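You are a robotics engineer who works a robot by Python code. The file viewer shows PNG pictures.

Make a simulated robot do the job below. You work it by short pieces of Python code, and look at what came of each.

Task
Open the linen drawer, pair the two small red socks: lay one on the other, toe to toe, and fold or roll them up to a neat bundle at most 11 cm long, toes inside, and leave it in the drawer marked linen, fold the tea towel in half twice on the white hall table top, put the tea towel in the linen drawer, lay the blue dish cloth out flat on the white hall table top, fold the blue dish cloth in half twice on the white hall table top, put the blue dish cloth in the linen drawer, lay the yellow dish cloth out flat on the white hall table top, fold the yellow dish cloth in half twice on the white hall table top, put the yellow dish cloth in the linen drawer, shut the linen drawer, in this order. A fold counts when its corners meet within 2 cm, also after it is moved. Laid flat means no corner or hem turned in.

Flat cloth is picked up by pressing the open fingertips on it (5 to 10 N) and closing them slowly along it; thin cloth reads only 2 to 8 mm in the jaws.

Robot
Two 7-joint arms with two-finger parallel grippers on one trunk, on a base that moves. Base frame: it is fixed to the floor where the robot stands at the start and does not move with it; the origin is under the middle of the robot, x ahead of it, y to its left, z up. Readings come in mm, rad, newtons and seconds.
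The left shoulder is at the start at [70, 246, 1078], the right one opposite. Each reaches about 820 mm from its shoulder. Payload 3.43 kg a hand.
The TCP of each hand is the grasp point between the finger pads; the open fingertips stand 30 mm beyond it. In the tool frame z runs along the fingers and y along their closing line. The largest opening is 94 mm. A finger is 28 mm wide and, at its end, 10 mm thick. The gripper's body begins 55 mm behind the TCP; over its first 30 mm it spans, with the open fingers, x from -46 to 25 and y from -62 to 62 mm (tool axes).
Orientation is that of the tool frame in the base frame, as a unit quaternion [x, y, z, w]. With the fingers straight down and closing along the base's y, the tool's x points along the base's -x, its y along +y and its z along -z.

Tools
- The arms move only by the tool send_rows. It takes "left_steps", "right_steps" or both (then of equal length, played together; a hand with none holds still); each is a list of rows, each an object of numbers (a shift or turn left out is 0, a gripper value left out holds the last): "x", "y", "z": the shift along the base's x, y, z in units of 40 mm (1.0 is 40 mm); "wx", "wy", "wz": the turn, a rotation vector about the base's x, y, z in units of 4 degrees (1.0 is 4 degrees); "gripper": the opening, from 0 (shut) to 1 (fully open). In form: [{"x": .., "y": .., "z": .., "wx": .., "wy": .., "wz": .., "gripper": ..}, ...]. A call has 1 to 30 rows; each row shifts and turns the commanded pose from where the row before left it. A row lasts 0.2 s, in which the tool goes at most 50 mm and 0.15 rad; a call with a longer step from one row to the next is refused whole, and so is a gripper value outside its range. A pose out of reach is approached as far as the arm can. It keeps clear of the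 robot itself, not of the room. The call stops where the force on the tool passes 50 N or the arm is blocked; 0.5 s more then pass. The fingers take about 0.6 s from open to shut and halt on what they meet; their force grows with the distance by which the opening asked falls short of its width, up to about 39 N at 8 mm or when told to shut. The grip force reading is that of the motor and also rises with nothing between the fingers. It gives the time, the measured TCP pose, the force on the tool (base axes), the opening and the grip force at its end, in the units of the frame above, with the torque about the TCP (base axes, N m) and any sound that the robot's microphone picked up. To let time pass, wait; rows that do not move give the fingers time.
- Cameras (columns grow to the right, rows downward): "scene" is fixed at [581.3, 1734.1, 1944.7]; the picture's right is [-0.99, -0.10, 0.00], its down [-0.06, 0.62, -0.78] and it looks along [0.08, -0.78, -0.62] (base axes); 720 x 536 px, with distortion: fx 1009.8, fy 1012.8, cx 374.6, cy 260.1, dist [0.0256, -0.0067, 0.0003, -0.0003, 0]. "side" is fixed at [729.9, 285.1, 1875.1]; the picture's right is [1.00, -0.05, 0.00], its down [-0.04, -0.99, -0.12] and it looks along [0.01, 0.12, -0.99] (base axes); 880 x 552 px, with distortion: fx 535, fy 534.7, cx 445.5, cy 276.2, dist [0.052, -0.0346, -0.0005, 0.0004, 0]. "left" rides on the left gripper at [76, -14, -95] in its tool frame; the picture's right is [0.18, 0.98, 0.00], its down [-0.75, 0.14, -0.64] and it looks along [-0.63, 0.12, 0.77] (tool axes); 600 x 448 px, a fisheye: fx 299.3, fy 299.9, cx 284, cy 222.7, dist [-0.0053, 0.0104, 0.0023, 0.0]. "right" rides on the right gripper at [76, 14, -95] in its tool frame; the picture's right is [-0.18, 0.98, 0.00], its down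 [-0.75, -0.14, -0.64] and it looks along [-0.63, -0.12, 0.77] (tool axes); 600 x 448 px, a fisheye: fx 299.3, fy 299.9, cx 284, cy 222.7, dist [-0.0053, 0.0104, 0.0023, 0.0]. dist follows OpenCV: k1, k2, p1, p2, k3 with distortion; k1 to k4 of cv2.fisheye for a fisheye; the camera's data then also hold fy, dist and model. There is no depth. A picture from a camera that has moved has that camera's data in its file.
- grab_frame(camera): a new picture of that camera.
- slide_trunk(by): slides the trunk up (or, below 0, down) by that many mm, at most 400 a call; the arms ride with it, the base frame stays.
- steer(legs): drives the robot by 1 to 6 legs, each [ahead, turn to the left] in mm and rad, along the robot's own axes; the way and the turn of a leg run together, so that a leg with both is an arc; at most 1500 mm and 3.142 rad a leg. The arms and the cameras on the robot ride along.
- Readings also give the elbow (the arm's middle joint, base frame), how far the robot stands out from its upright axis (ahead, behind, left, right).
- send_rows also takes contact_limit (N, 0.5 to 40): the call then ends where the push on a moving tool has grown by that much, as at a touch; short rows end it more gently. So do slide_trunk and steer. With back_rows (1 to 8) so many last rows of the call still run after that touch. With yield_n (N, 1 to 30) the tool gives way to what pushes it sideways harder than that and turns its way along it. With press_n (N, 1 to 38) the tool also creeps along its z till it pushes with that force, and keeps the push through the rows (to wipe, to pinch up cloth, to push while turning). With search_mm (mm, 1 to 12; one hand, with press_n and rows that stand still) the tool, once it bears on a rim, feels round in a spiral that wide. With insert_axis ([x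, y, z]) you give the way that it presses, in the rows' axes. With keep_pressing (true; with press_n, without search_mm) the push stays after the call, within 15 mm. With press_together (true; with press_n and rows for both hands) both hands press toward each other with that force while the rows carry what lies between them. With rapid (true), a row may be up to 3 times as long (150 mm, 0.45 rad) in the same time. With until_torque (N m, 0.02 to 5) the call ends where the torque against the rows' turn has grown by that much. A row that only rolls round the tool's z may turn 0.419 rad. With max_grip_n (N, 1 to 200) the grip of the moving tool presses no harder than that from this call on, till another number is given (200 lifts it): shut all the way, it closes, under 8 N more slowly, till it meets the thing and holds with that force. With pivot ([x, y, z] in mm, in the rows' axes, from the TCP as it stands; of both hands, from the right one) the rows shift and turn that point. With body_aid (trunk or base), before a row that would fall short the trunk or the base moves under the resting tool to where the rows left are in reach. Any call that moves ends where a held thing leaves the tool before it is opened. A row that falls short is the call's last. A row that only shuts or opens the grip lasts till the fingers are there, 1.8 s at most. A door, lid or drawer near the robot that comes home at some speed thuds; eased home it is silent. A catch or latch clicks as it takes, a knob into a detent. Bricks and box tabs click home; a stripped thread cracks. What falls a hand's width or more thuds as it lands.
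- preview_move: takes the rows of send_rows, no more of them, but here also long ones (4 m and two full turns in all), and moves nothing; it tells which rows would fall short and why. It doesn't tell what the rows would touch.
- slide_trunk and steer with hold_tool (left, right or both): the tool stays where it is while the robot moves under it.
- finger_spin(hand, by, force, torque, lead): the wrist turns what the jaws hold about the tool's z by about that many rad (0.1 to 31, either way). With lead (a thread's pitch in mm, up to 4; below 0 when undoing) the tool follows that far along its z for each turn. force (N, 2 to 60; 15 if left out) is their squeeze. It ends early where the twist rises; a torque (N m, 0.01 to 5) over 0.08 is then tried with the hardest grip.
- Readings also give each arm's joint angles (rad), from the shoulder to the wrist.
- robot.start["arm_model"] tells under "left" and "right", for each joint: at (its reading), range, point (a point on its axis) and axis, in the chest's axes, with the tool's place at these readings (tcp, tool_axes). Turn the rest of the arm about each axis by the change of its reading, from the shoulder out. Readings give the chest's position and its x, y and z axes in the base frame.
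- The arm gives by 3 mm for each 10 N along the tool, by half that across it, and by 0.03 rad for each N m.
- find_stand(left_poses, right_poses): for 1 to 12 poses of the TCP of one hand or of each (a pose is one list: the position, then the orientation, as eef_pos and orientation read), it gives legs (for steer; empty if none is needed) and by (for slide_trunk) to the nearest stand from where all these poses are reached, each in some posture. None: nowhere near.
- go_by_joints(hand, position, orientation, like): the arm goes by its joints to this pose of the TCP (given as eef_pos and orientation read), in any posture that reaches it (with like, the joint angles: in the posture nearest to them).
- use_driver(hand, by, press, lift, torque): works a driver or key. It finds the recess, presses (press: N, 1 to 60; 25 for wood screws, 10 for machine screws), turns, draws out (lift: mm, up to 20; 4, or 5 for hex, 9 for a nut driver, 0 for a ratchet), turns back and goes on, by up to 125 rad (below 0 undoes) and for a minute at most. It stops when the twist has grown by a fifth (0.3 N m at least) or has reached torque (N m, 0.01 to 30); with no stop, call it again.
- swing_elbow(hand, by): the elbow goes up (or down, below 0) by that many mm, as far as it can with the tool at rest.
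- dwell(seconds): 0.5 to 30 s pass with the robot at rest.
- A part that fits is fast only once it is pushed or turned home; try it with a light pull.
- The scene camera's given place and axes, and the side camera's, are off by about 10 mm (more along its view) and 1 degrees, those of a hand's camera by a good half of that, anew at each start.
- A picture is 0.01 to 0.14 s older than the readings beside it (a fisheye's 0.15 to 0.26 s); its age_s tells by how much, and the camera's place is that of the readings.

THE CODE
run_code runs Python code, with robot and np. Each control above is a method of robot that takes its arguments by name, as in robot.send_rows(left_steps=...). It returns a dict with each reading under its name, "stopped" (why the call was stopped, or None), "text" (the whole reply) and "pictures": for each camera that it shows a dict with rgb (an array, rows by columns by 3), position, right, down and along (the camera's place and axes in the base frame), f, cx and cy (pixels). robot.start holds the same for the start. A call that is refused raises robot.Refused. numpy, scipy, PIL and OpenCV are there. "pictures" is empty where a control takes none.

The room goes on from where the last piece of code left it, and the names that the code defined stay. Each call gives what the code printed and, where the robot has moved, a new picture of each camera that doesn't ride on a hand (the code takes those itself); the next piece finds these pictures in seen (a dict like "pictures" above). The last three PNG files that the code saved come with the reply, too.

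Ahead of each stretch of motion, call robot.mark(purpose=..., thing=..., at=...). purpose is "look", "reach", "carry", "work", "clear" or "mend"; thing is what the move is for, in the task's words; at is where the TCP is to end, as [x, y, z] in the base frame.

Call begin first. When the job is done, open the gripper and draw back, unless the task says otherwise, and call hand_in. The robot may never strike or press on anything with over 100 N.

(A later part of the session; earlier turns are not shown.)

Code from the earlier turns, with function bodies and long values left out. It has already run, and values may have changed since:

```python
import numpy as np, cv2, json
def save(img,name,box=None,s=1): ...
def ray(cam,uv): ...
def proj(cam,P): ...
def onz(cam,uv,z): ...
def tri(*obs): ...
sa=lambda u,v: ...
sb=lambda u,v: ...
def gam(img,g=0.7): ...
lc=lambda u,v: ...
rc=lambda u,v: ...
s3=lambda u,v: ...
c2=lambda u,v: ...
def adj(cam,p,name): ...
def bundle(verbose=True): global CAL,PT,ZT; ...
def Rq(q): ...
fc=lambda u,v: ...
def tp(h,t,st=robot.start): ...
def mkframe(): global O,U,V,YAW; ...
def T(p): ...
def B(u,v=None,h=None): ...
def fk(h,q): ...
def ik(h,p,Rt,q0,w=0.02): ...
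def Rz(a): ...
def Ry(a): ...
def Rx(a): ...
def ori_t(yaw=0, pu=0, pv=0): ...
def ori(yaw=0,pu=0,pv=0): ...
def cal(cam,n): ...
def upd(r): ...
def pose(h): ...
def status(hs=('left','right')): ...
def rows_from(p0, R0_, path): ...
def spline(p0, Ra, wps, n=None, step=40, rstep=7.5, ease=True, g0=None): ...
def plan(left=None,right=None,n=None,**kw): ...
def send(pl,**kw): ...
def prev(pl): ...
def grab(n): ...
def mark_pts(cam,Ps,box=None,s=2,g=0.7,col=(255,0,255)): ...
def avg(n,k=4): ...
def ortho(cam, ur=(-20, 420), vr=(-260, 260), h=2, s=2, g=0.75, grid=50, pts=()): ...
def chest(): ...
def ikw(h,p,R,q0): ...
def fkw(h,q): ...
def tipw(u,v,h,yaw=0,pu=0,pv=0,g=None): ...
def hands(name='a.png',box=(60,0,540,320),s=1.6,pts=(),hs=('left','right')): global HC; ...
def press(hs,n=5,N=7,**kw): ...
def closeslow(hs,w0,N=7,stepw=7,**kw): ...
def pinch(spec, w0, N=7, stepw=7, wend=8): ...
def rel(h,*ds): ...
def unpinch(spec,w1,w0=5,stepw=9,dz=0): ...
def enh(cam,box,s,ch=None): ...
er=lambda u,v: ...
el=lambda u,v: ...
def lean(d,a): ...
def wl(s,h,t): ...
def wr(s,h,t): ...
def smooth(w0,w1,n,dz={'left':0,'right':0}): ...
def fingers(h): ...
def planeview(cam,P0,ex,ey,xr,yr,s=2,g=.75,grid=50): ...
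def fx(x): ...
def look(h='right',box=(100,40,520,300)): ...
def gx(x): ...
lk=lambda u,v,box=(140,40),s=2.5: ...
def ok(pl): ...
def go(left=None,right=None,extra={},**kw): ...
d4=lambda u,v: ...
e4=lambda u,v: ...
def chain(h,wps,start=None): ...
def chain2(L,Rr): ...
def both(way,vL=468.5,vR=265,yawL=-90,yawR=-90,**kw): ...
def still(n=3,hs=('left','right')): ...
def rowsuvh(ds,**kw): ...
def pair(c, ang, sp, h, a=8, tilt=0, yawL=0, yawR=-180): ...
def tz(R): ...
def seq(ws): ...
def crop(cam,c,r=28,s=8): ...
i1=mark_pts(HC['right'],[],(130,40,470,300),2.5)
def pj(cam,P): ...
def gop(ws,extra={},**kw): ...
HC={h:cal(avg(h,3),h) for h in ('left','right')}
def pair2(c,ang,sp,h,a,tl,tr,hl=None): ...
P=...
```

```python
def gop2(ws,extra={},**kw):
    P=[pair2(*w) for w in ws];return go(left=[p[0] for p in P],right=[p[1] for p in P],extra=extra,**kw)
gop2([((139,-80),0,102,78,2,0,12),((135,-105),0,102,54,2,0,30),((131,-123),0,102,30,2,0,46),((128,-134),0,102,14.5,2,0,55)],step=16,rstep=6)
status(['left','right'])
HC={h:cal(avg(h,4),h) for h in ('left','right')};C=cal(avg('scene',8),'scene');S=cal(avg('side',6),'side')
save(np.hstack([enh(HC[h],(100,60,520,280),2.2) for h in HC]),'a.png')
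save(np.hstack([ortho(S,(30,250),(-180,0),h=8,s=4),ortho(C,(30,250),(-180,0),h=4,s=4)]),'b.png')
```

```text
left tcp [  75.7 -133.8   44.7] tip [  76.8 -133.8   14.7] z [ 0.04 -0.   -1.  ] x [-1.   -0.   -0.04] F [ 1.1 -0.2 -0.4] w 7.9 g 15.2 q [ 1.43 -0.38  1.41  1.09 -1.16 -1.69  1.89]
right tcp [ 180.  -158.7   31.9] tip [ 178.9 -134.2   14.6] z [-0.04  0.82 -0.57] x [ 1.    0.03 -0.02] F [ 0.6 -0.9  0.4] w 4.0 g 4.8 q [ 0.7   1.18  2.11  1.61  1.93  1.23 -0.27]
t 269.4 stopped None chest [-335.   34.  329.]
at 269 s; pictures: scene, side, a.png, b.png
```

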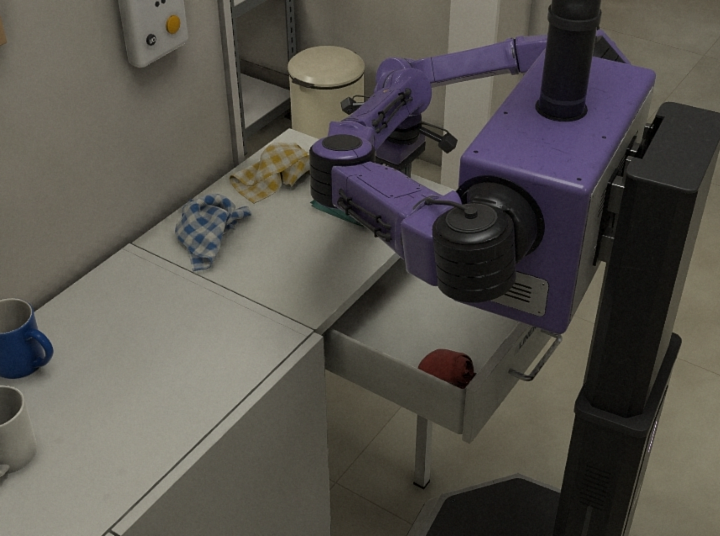

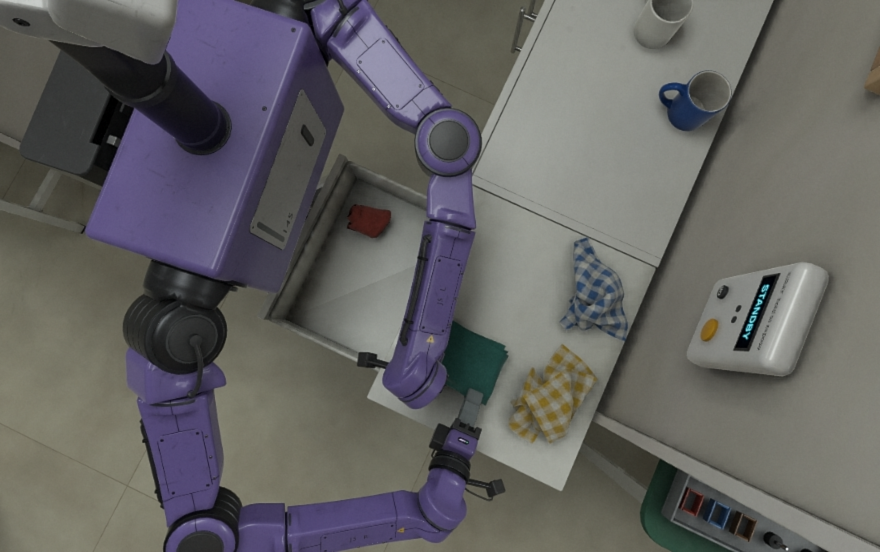

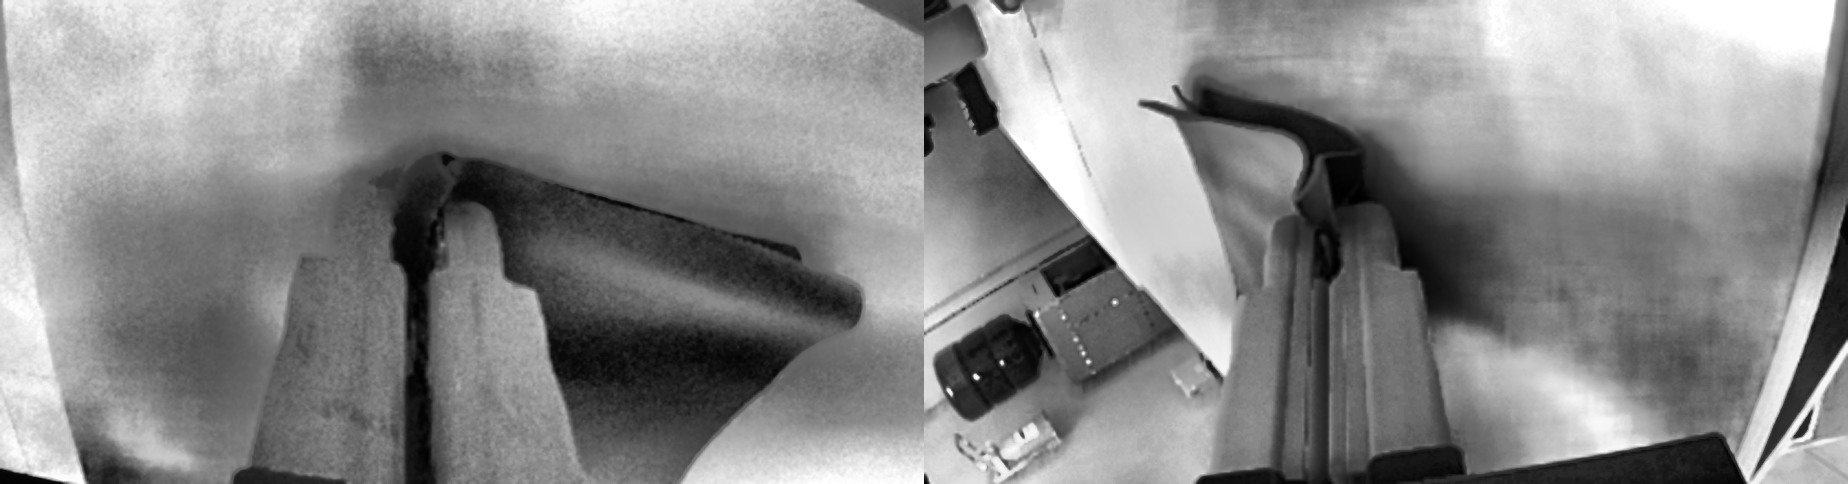

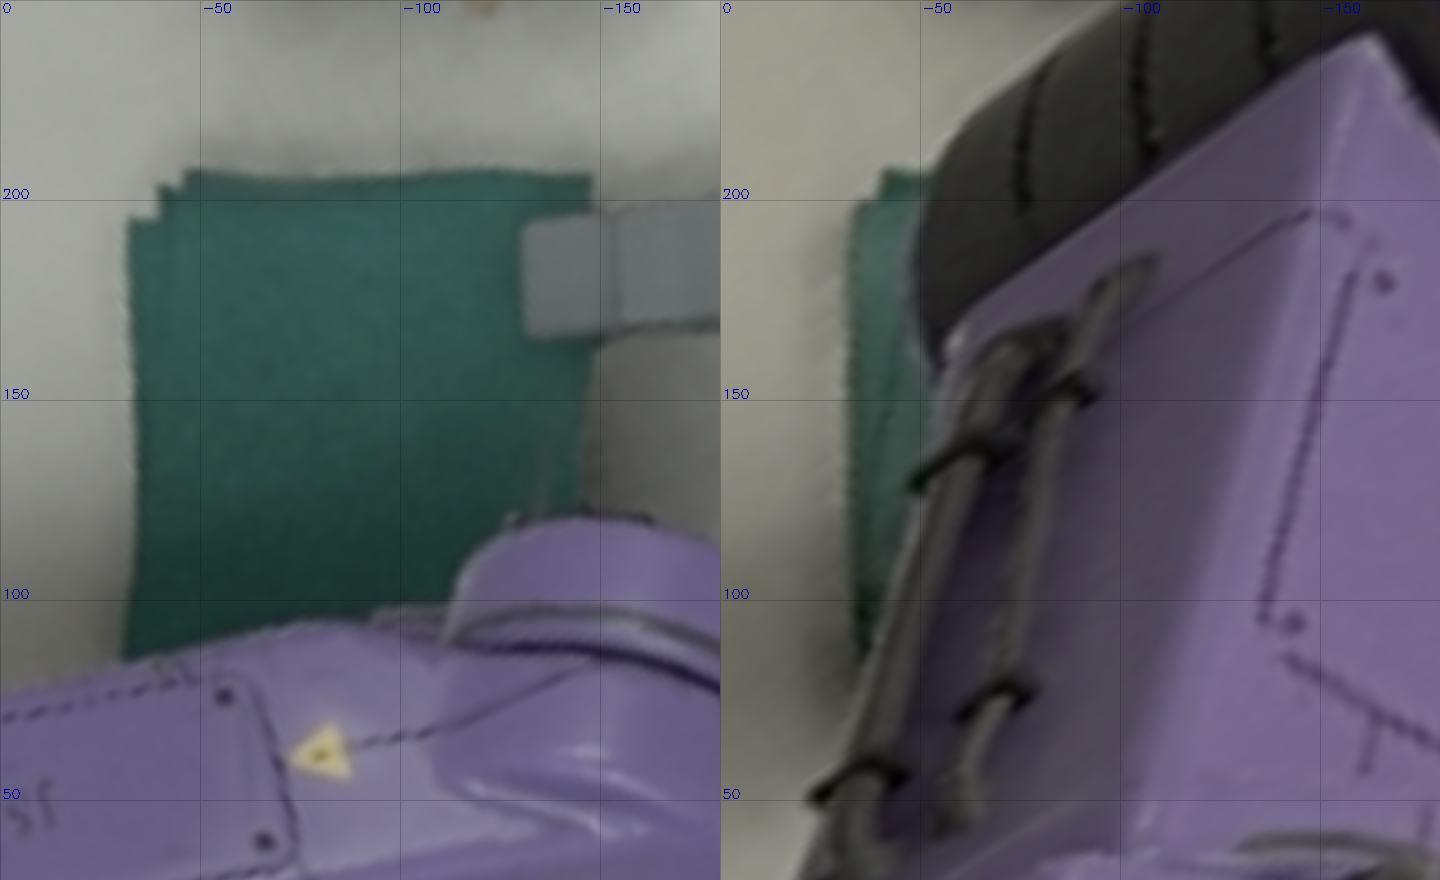

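```python
robot.mark(purpose='clear',thing='tea towel',at=list(map(float,B(100,110,110))))
unpinch({'left':(0,-1)},24,w0=8,stepw=8)
go(left=[tipw(76,-141,42,0,pu=2),tipw(70,-100,70,0),tipw(80,40,80,-20),tipw(100,110,80,-35)])
status(['left','right'])
HC={h:cal(avg(h,4),h) for h in ('left','right')};C=cal(avg('scene',8),'scene');S=cal(avg('side',6),'side')
save(np.hstack([enh(HC['left'],(0,60,300,280),3),enh(HC['right'],(170,70,390,290),3)]),'a.png')
save(enh(C,(290,160,420,250),8),'b.png')
save(ortho(S,(30,250),(-180,0),h=8,s=4),'c.png')
```

```text
left tcp [100.1 110.3 109.7] tip [100.1 110.3  79.7] z [-0. -0. -1.] x [-0.82  0.57 -0.  ] F [-0.1 -0.5 -0.9] w 23.8 g 0.2 q [ 1.44  0.44  1.62  1.8  -1.05 -1.94  1.25]
right tcp [ 180.2 -159.1   31.3] tip [ 179.1 -134.6   14. ] z [-0.04  0.82 -0.57] x [ 1.    0.03 -0.02] F [ 1.9 -1.1  0. ] w 4.0 g 5.0 q [ 0.68  1.18  2.14  1.61  1.91  1.23 -0.27]
t 272.8 stopped None chest [-335.   34.  330.]
at 273 s; pictures: scene, side, a.png, b.png, c.png
```

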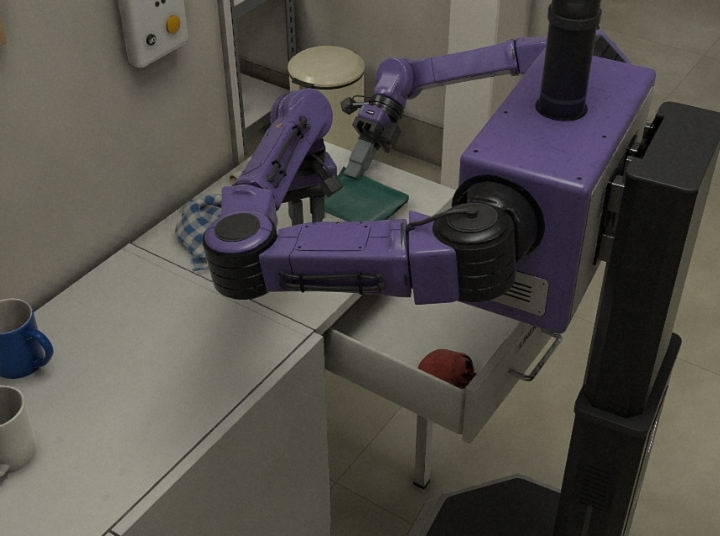

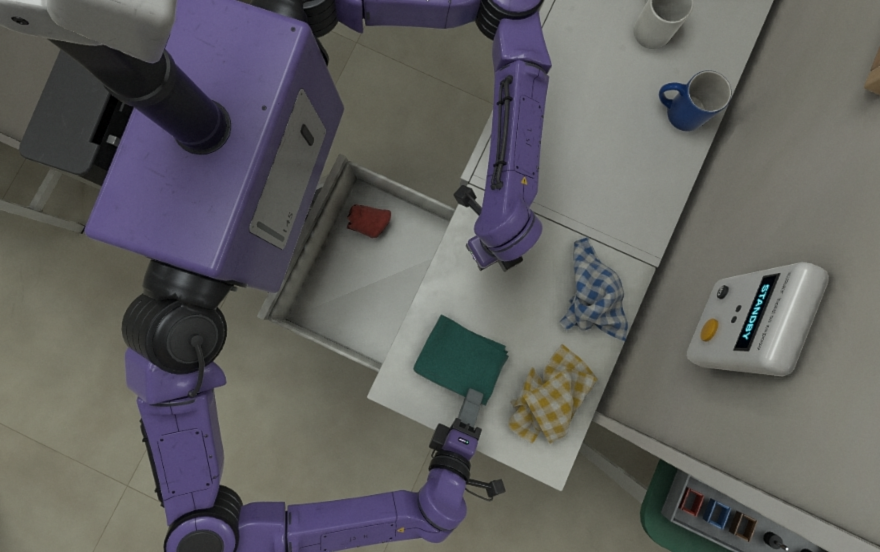

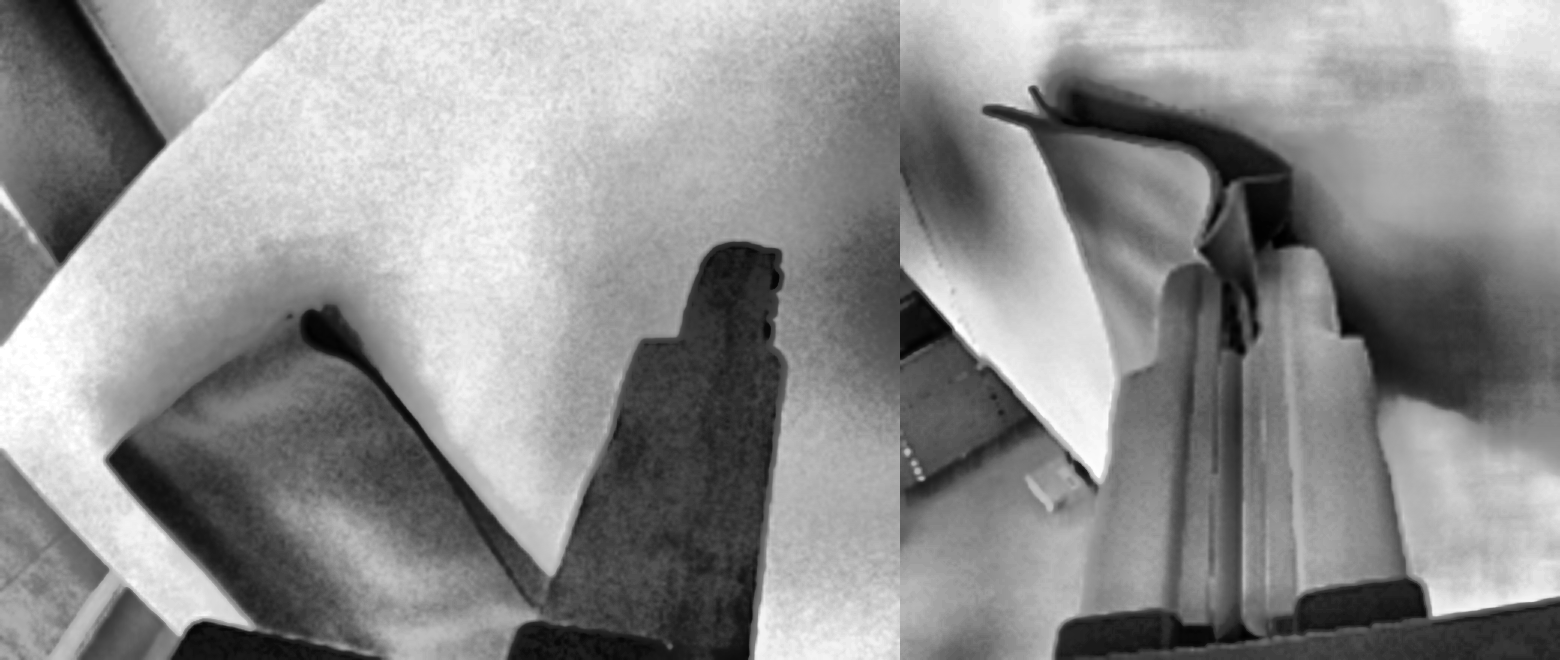

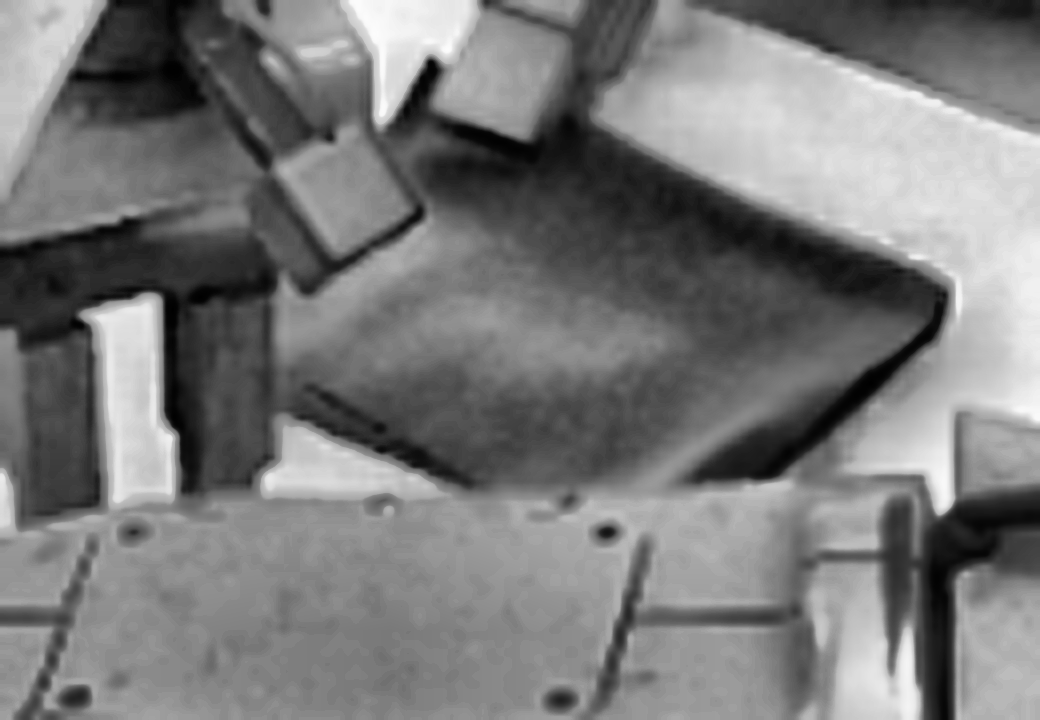

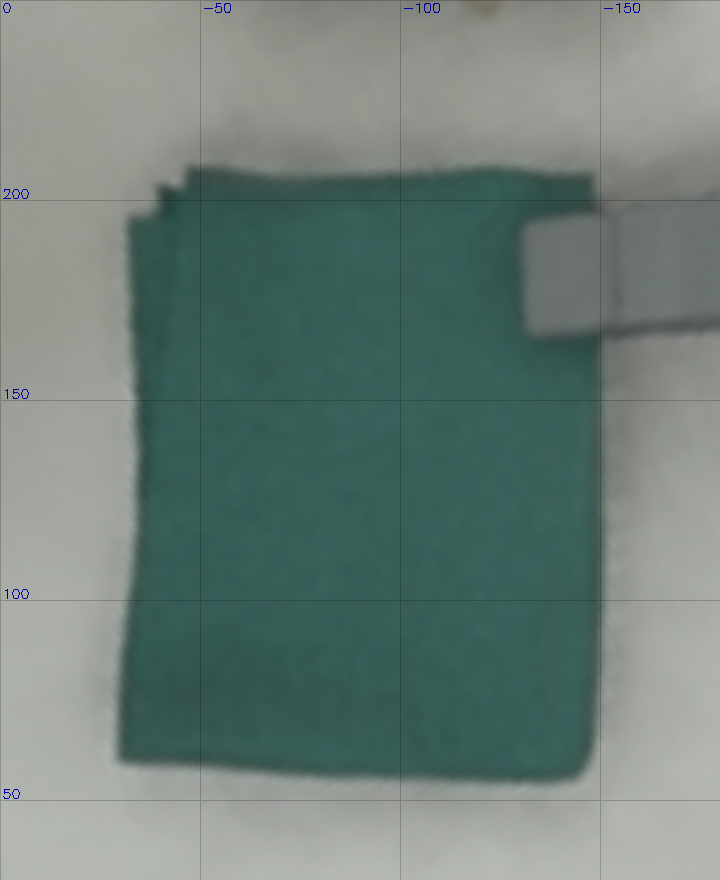

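```python
def so(u,v,h=8): return pj(S,B(u,v,h))
R8=cal(avg('right',8),'right')
for nm,a,b in [('TL',so(208,-46.5),(198,105.7)),('LR',so(204,-39),(213.7,99))]:
    p,res=tri((S,a),(R8,b));print(nm,T(p).round(1),res)
print('TR',T(onz(R8,(224.5,100.3),ZT+4)).round(1))
save(np.hstack([crop(R8,(215,105),28,14),crop(S,so(204,-39),14,28)]),'a.png')
```

```text
TL [206.5 -46.7  19.9] [0.1 0.1]
LR [204.2 -39.    5. ] [0.2 0.2]
TR [205.1 -57.    4. ]
at 273 s; pictures: a.png
```

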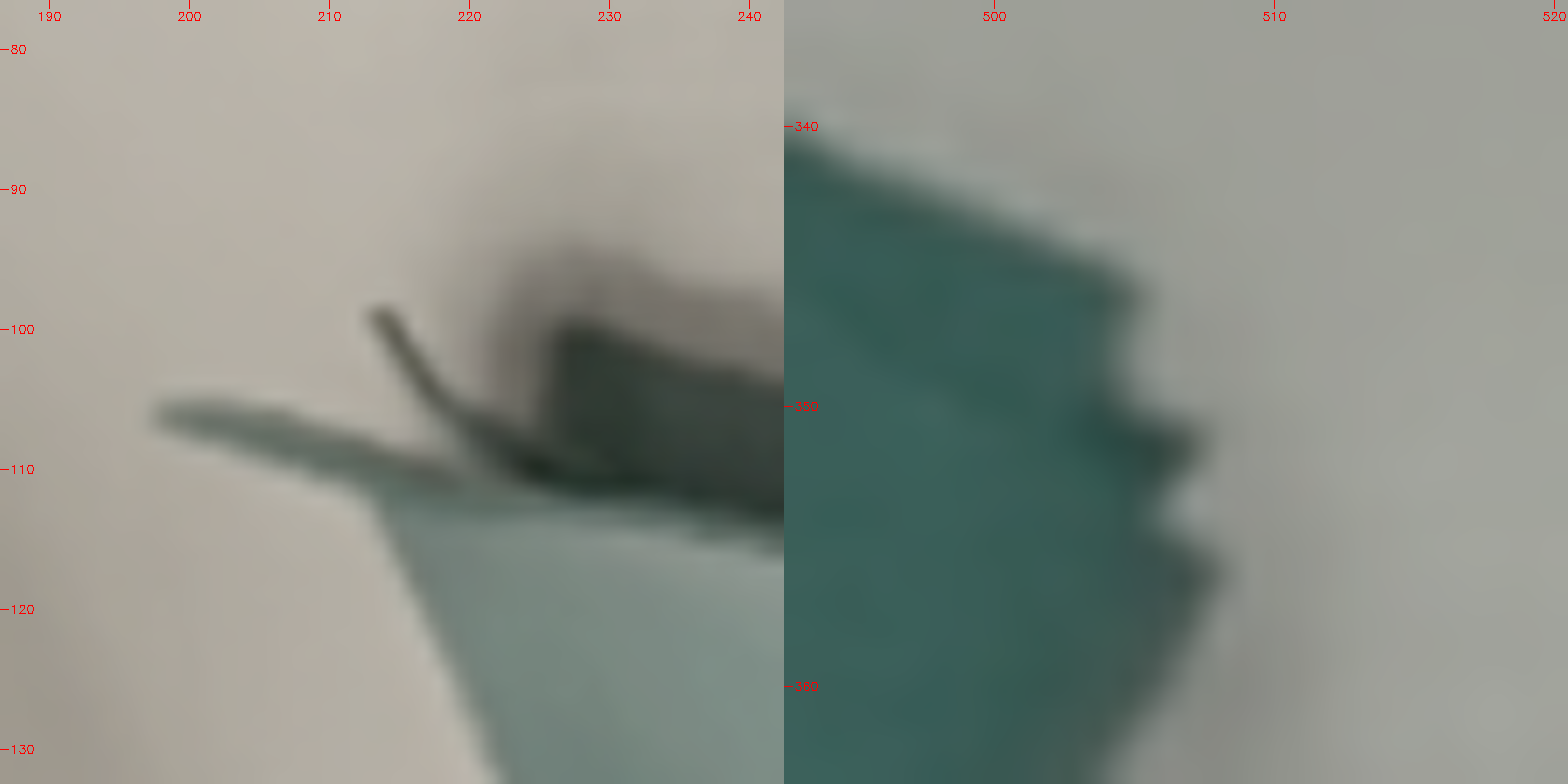

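```python
for p in [(226,100),(225.5,104),(225,109),(232,101.5),(232,110),(245,104.5)]:
    print(p,[T(onz(R8,p,ZT+h)).round(1).tolist() for h in (4,8)])
R16=cal(avg('right',16),'right')
g=R16['rgb'][80:160,190:310].astype(float)
g=np.clip((g-20)/110,0,1)**.7*255
save(g.astype(np.uint8),'a.png',s=12)
save(ortho(R16,(170,230),(-150,-20),h=4,s=10,grid=10),'b.png')
```

```text
(226, 100) [[205.8, -59.8, 4.0], [208.9, -70.3, 8.0]]
(225.5, 104) [[202.3, -56.7, 4.0], [205.7, -67.4, 8.0]]
(225, 109) [[197.8, -52.9, 4.0], [201.4, -63.8, 8.0]]
(232, 101.5) [[206.1, -69.3, 4.0], [209.2, -79.2, 8.0]]
(232, 110) [[199.2, -65.1, 4.0], [202.8, -75.3, 8.0]]
(245, 104.5) [[206.9, -87.5, 4.0], [210.0, -96.4, 8.0]]
at 273 s; pictures: a.png, b.png
```

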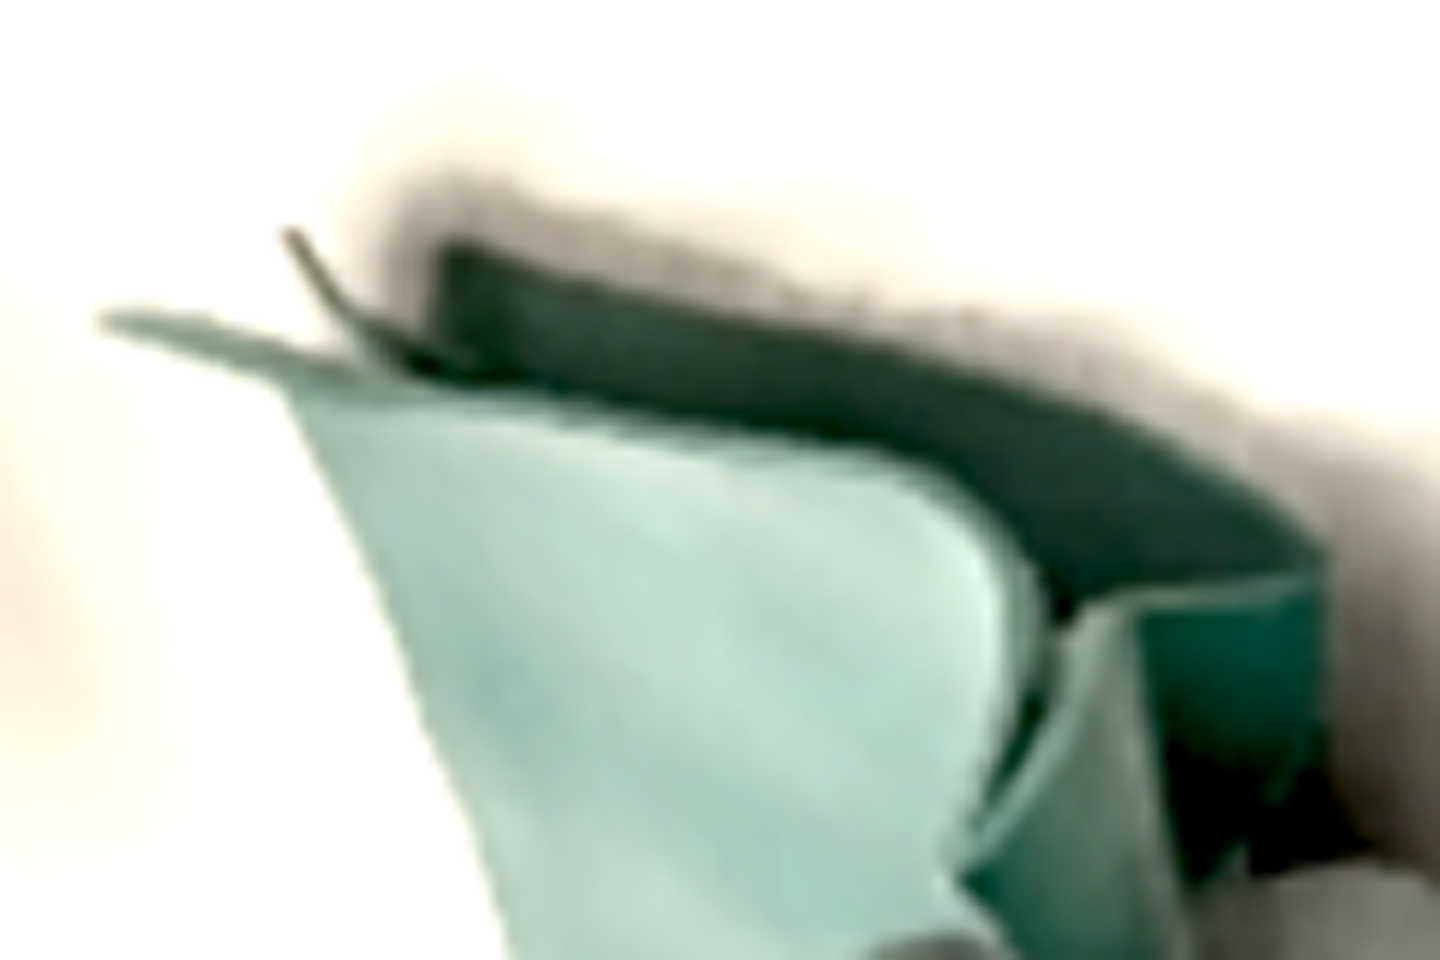

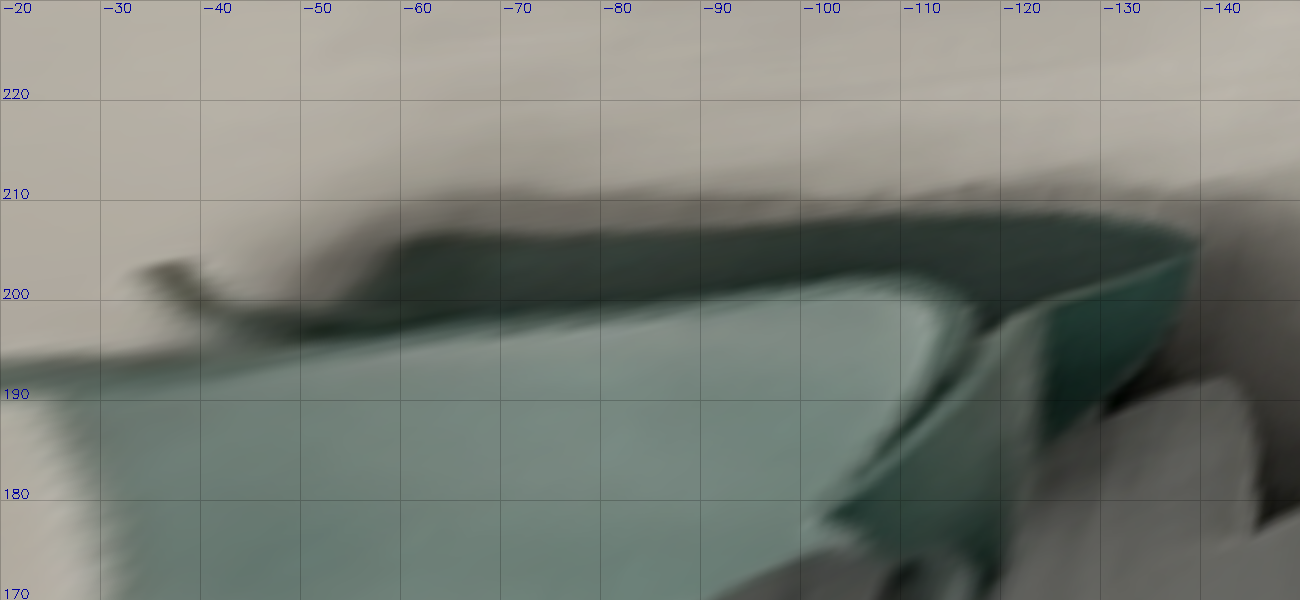

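```python
robot.mark(purpose='mend',thing='tea towel',at=list(map(float,B(201,-58,43))))
print(chain('left',[tipw(150,30,70,-65),tipw(201,-58,45,-90),tipw(201,-58,13,-90)]))
print(chain('left',[tipw(150,30,70,-65),tipw(201,-58,45,-90,pu=5,pv=-10),tipw(201,-58,13,-90,pu=0,pv=-10)]))
```

```text
every row is in reach
every row is in reach
at 273 s; pictures: scene, side
```

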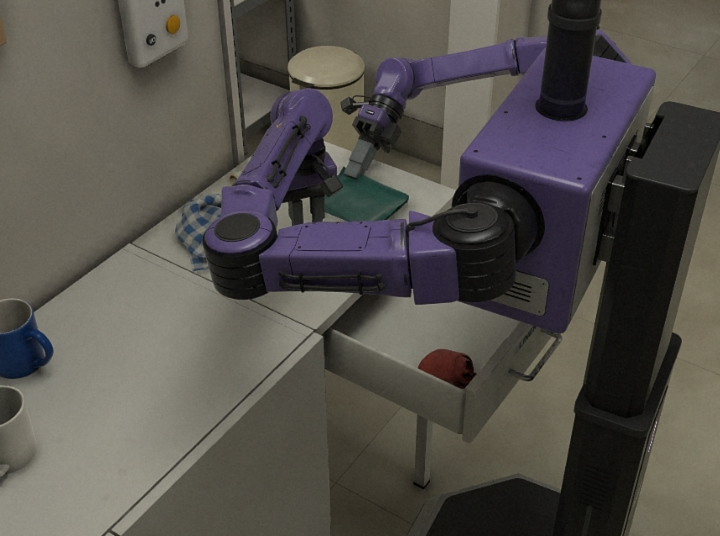

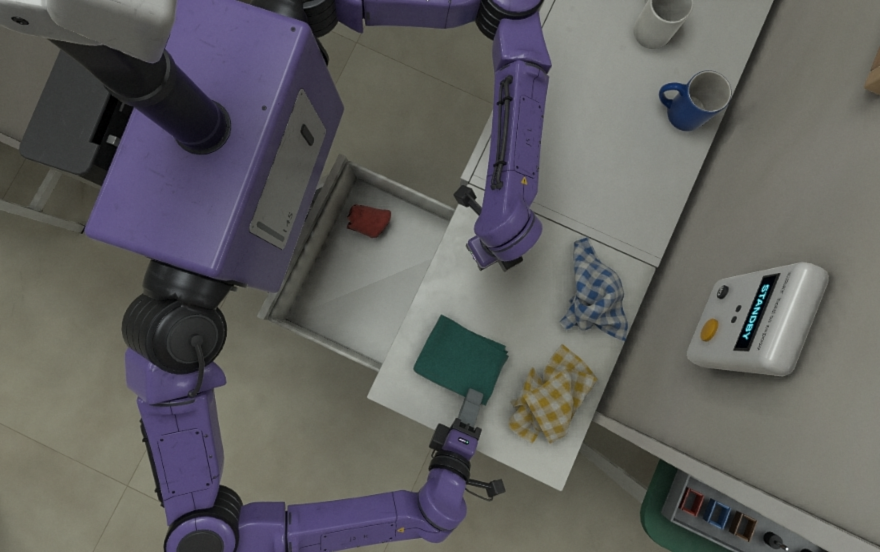

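```python
def tipT(h):
    p,R=pose(h);return T(p+30*R[:,2])
def wp(tip,R,g=None):
    p=B(*tip)-30*R[:,2];return (p,R,g) if g is not None else (p,R)
Rr=pose('right')[1];t0=tipT('right');nup=np.array([0,.574,.819])
send(plan(right=[wp(t0+nup*4,Rr,12),wp(t0+nup*8,Rr,20)],n=2))
status(['right'])
go(left=[tipw(150,30,70,-65,g=22),tipw(202,-52,36,-90,g=22)])
status(['left'])
HC={h:cal(avg(h,4),h) for h in ('left','right')}
save(np.hstack([enh(HC['left'],(170,60,420,280),3.4),enh(HC['right'],(170,70,390,290),3.4)]),'a.png')
```

```text
right tcp [ 179.9 -153.8   37.6] tip [ 178.8 -129.3   20.3] z [-0.04  0.82 -0.57] x [ 1.    0.03 -0.02] F [ 1.9 -1.8 -0.1] w 20.2 g 0.0 q [ 0.69  1.18  2.14  1.63  1.9   1.23 -0.24]
t 274.0 stopped None chest [-335.   34.  330.]
left tcp [202.  -51.7  65.5] tip [202.1 -51.6  35.5] z [ 0.  0. -1.] x [-0.  1.  0.] F [ 0.1  0.  -1.5] w 20.9 g 0.0 q [ 1.32 -0.34  1.74  0.71 -1.31 -1.89 -0.05]
t 276.5 stopped None chest [-335.   34.  329.]
at 277 s; pictures: scene, side, a.png
```

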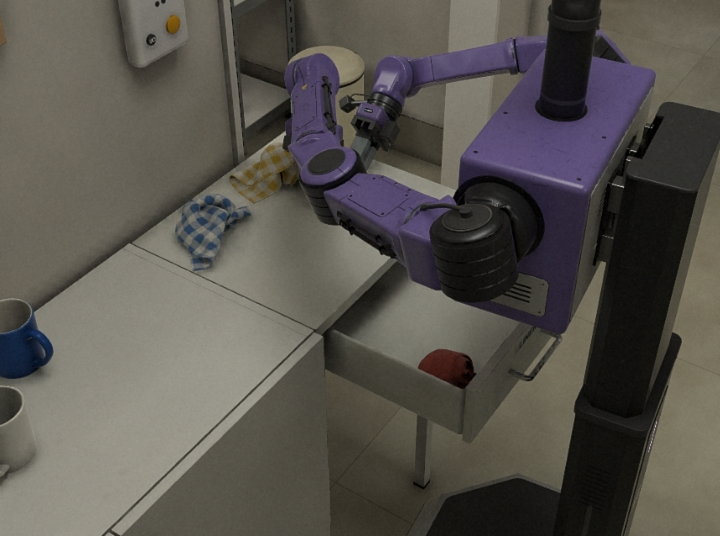

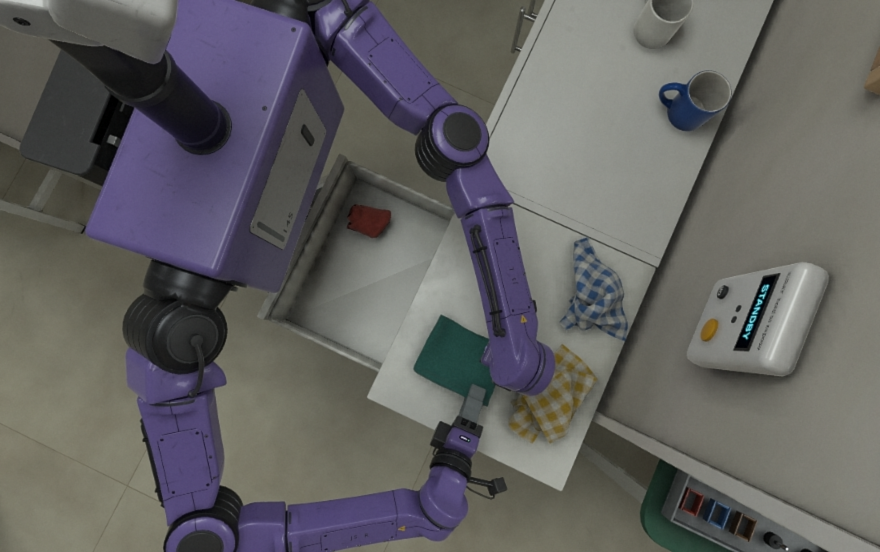

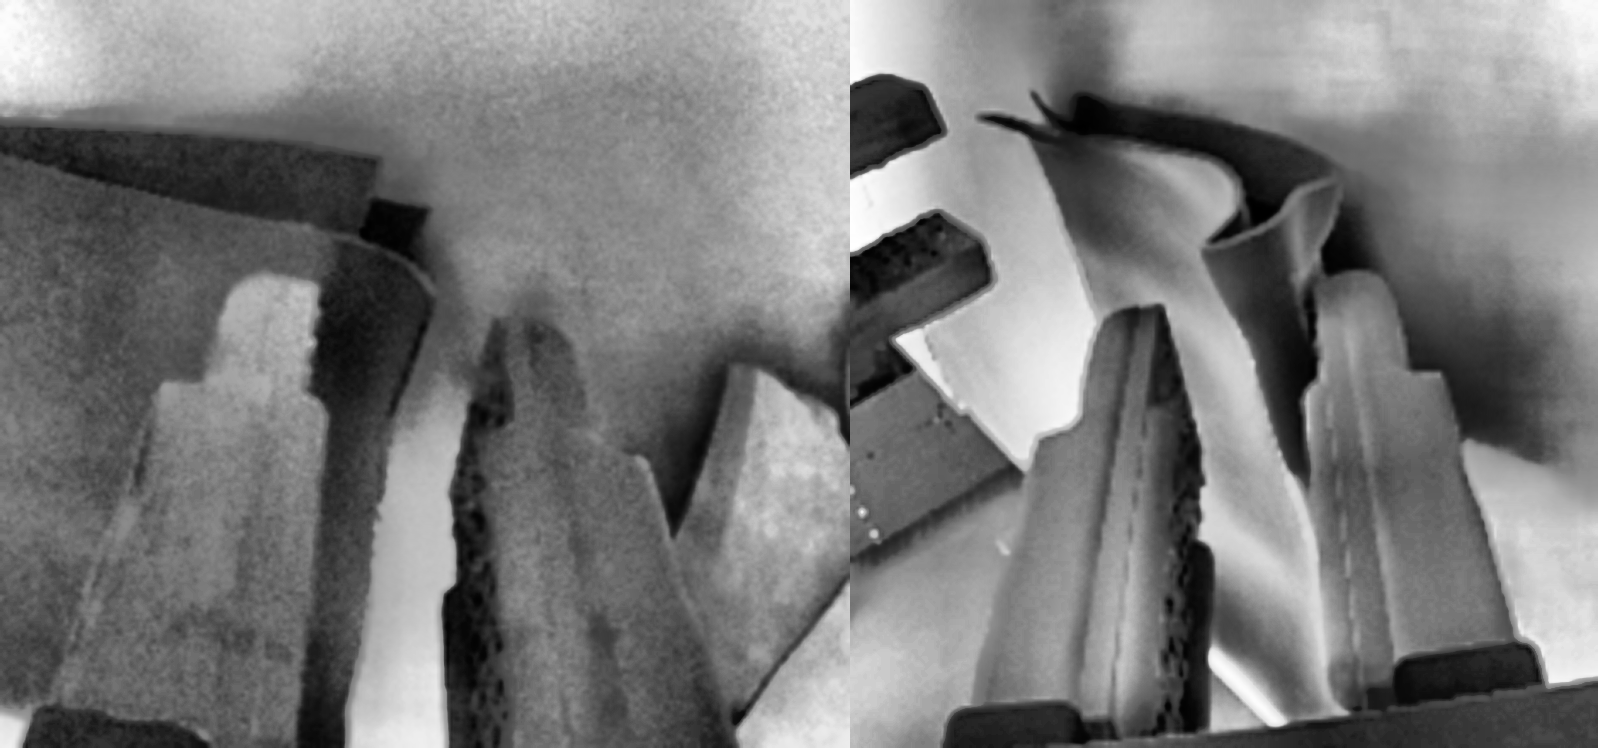

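```python
for nm,a,b in [('TL',(297.6,145.8),(207.2,104)),('LR',(296.1,120.5),(223.1,96.6))]:
    p,res=tri((HC['left'],a),(HC['right'],b));print(nm,T(p).round(1),res)
print('LL',T(onz(HC['left'],(280.8,106.1),ZT+7)).round(1),'TR',T(onz(HC['right'],(236.1,98.1),ZT+4)).round(1))
for p in [(290,137),(282,131),(268,127),(245,124)]: print(p,[T(onz(HC['left'],p,ZT+h)).round(1).tolist() for h in (11,14,17)])
print(fingers('left'))
```

```text
TL [206.6 -44.1  20.6] [1.2 1.2]
LR [205.  -37.    5.3] [1.2 1.2]
LL [197.2 -30.    7. ] TR [204.7 -56.7   4. ]
(290, 137) [[204.3, -44.0, 11.0], [204.0, -42.7, 14.0], [203.7, -41.5, 17.0]]
(282, 131) [[199.8, -41.5, 11.0], [199.6, -40.3, 14.0], [199.4, -39.1, 17.0]]
(268, 127) [[192.7, -40.5, 11.0], [192.7, -39.3, 14.0], [192.6, -38.2, 17.0]]
(245, 124) [[181.3, -40.7, 11.0], [181.5, -39.5, 14.0], [181.7, -38.3, 17.0]]
[array([217.52, -51.59,  35.53]), array([186.62, -51.61,  35.41])]
at 277 s; pictures: none, as the robot has not moved
```

```python
go(left=[tipw(208,-56,22,-90),tipw(208,-56,13.3,-90)],step=12)
status(['left'])
send(plan(left=[tipw(204,-56,13.3,-90,g=13),tipw(199.5,-56,13.3,-90,g=0),tipw(199.3,-56,13.3,-90,g=0)],n=4))
status(['left'])
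HC={h:cal(avg(h,2),h) for h in ('left','right')}
i1=np.hstack([enh(HC['left'],(190,80,400,240),4),enh(HC['right'],(170,70,390,230),4)])
go(left=[tipw(191.5,-43,15.5,-90+3)],step=4)
status(['left'])
HC={h:cal(avg(h,3),h) for h in ('left','right')}
save(np.vstack([i1,np.hstack([enh(HC['left'],(190,80,400,240),4),enh(HC['right'],(170,70,390,230),4)])]),'a.png')
```

```text
3 rows: left hand would fall short: row 2 (row 2: the arm would meet the robot's body; short by 7.0 mm and 0.0 rad; the last pose is in reach with the trunk moved by -50.0 mm; with body_aid the robot looks for a place from which the rows are in reach)
Traceback (most recent call last):
  File "code117", line 1, in <module>
    go(left=[tipw(208,-56,22,-90),tipw(208,-56,13.3,-90)],step=12)
    ~~^^^^^^^^^^^^^^^^^^^^^^^^^^^^^^^^^^^^^^^^^^^^^^^^^^^^^^^^^^^^
  File "code60", line 20, in go
    assert ok(pl),'falls short'
           ~~^^^^
AssertionError: falls short
at 277 s; pictures: scene, side
```

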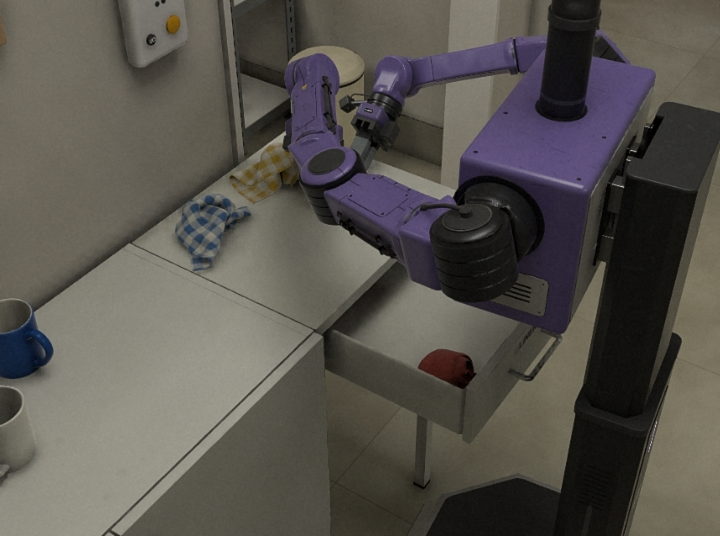

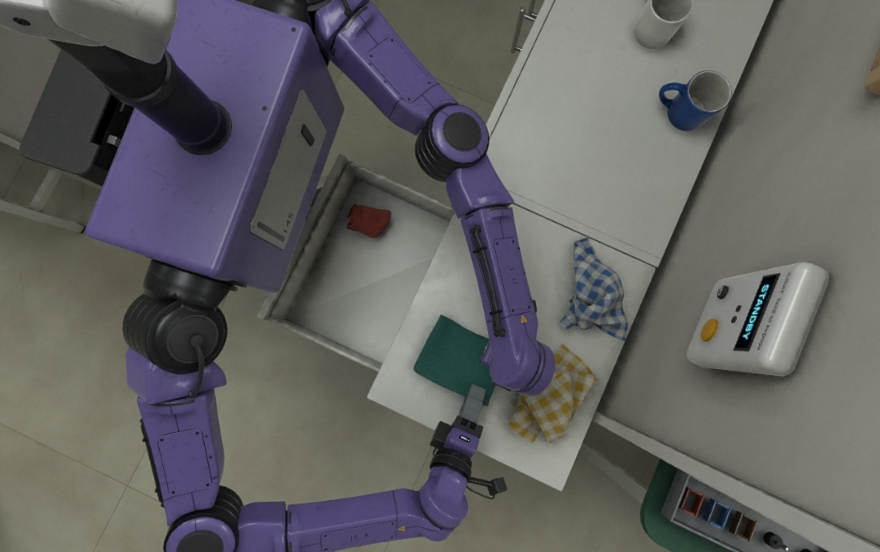

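```python
kw=dict(pu=3,pv=-8)
go(left=[tipw(208,-55,24,-90,**kw),tipw(208,-55,14.3,-90,**kw)],step=12,rstep=5)
status(['left'])
send(plan(left=[tipw(204,-55,14.3,-90,g=13,**kw),tipw(199.5,-55,14.3,-90,g=0,**kw),tipw(199.3,-55,14.3,-90,g=0,**kw)],n=4))
status(['left'])
HC={h:cal(avg(h,2),h) for h in ('left','right')}
i1=np.hstack([enh(HC['left'],(190,80,400,240),4),enh(HC['right'],(170,70,390,230),4)])
go(left=[tipw(191.5,-42,16.5,-90+3,**kw)],step=4)
status(['left'])
HC={h:cal(avg(h,3),h) for h in ('left','right')}
save(np.vstack([i1,np.hstack([enh(HC['left'],(190,80,400,240),4),enh(HC['right'],(170,70,390,230),4)])]),'a.png')
```

```text
left tcp [206.5 -51.1  44.9] tip [208.2 -55.2  15.2] z [ 0.06 -0.14 -0.99] x [ 0.    0.99 -0.14] F [ 0.1 -0.  -1.6] w 20.9 g 0.1 q [ 1.26 -0.21  1.74  0.88 -1.4  -1.69 -0.11]
t 277.7 stopped None chest [-335.   34.  329.]
left tcp [197.6 -50.3  43.3] tip [199.1 -54.6  13.6] z [ 0.05 -0.14 -0.99] x [ 0.    0.99 -0.14] F [ 0.8 -0.4 -0.6] w 1.4 g 39.1 q [ 1.24 -0.18  1.75  0.94 -1.41 -1.71 -0.08]
t 278.9 stopped None chest [-335.   34.  328.]
left tcp [190.6 -38.   46.3] tip [192.  -42.1  16.6] z [ 0.05 -0.14 -0.99] x [-0.05  0.99 -0.14] F [-0.2 -0.7 -1.7] w 1.4 g 39.2 q [ 1.25 -0.12  1.73  1.04 -1.38 -1.72  0.02]
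t 280.2 stopped None chest [-335.   34.  328.]
at 280 s; pictures: scene, side, a.png
```

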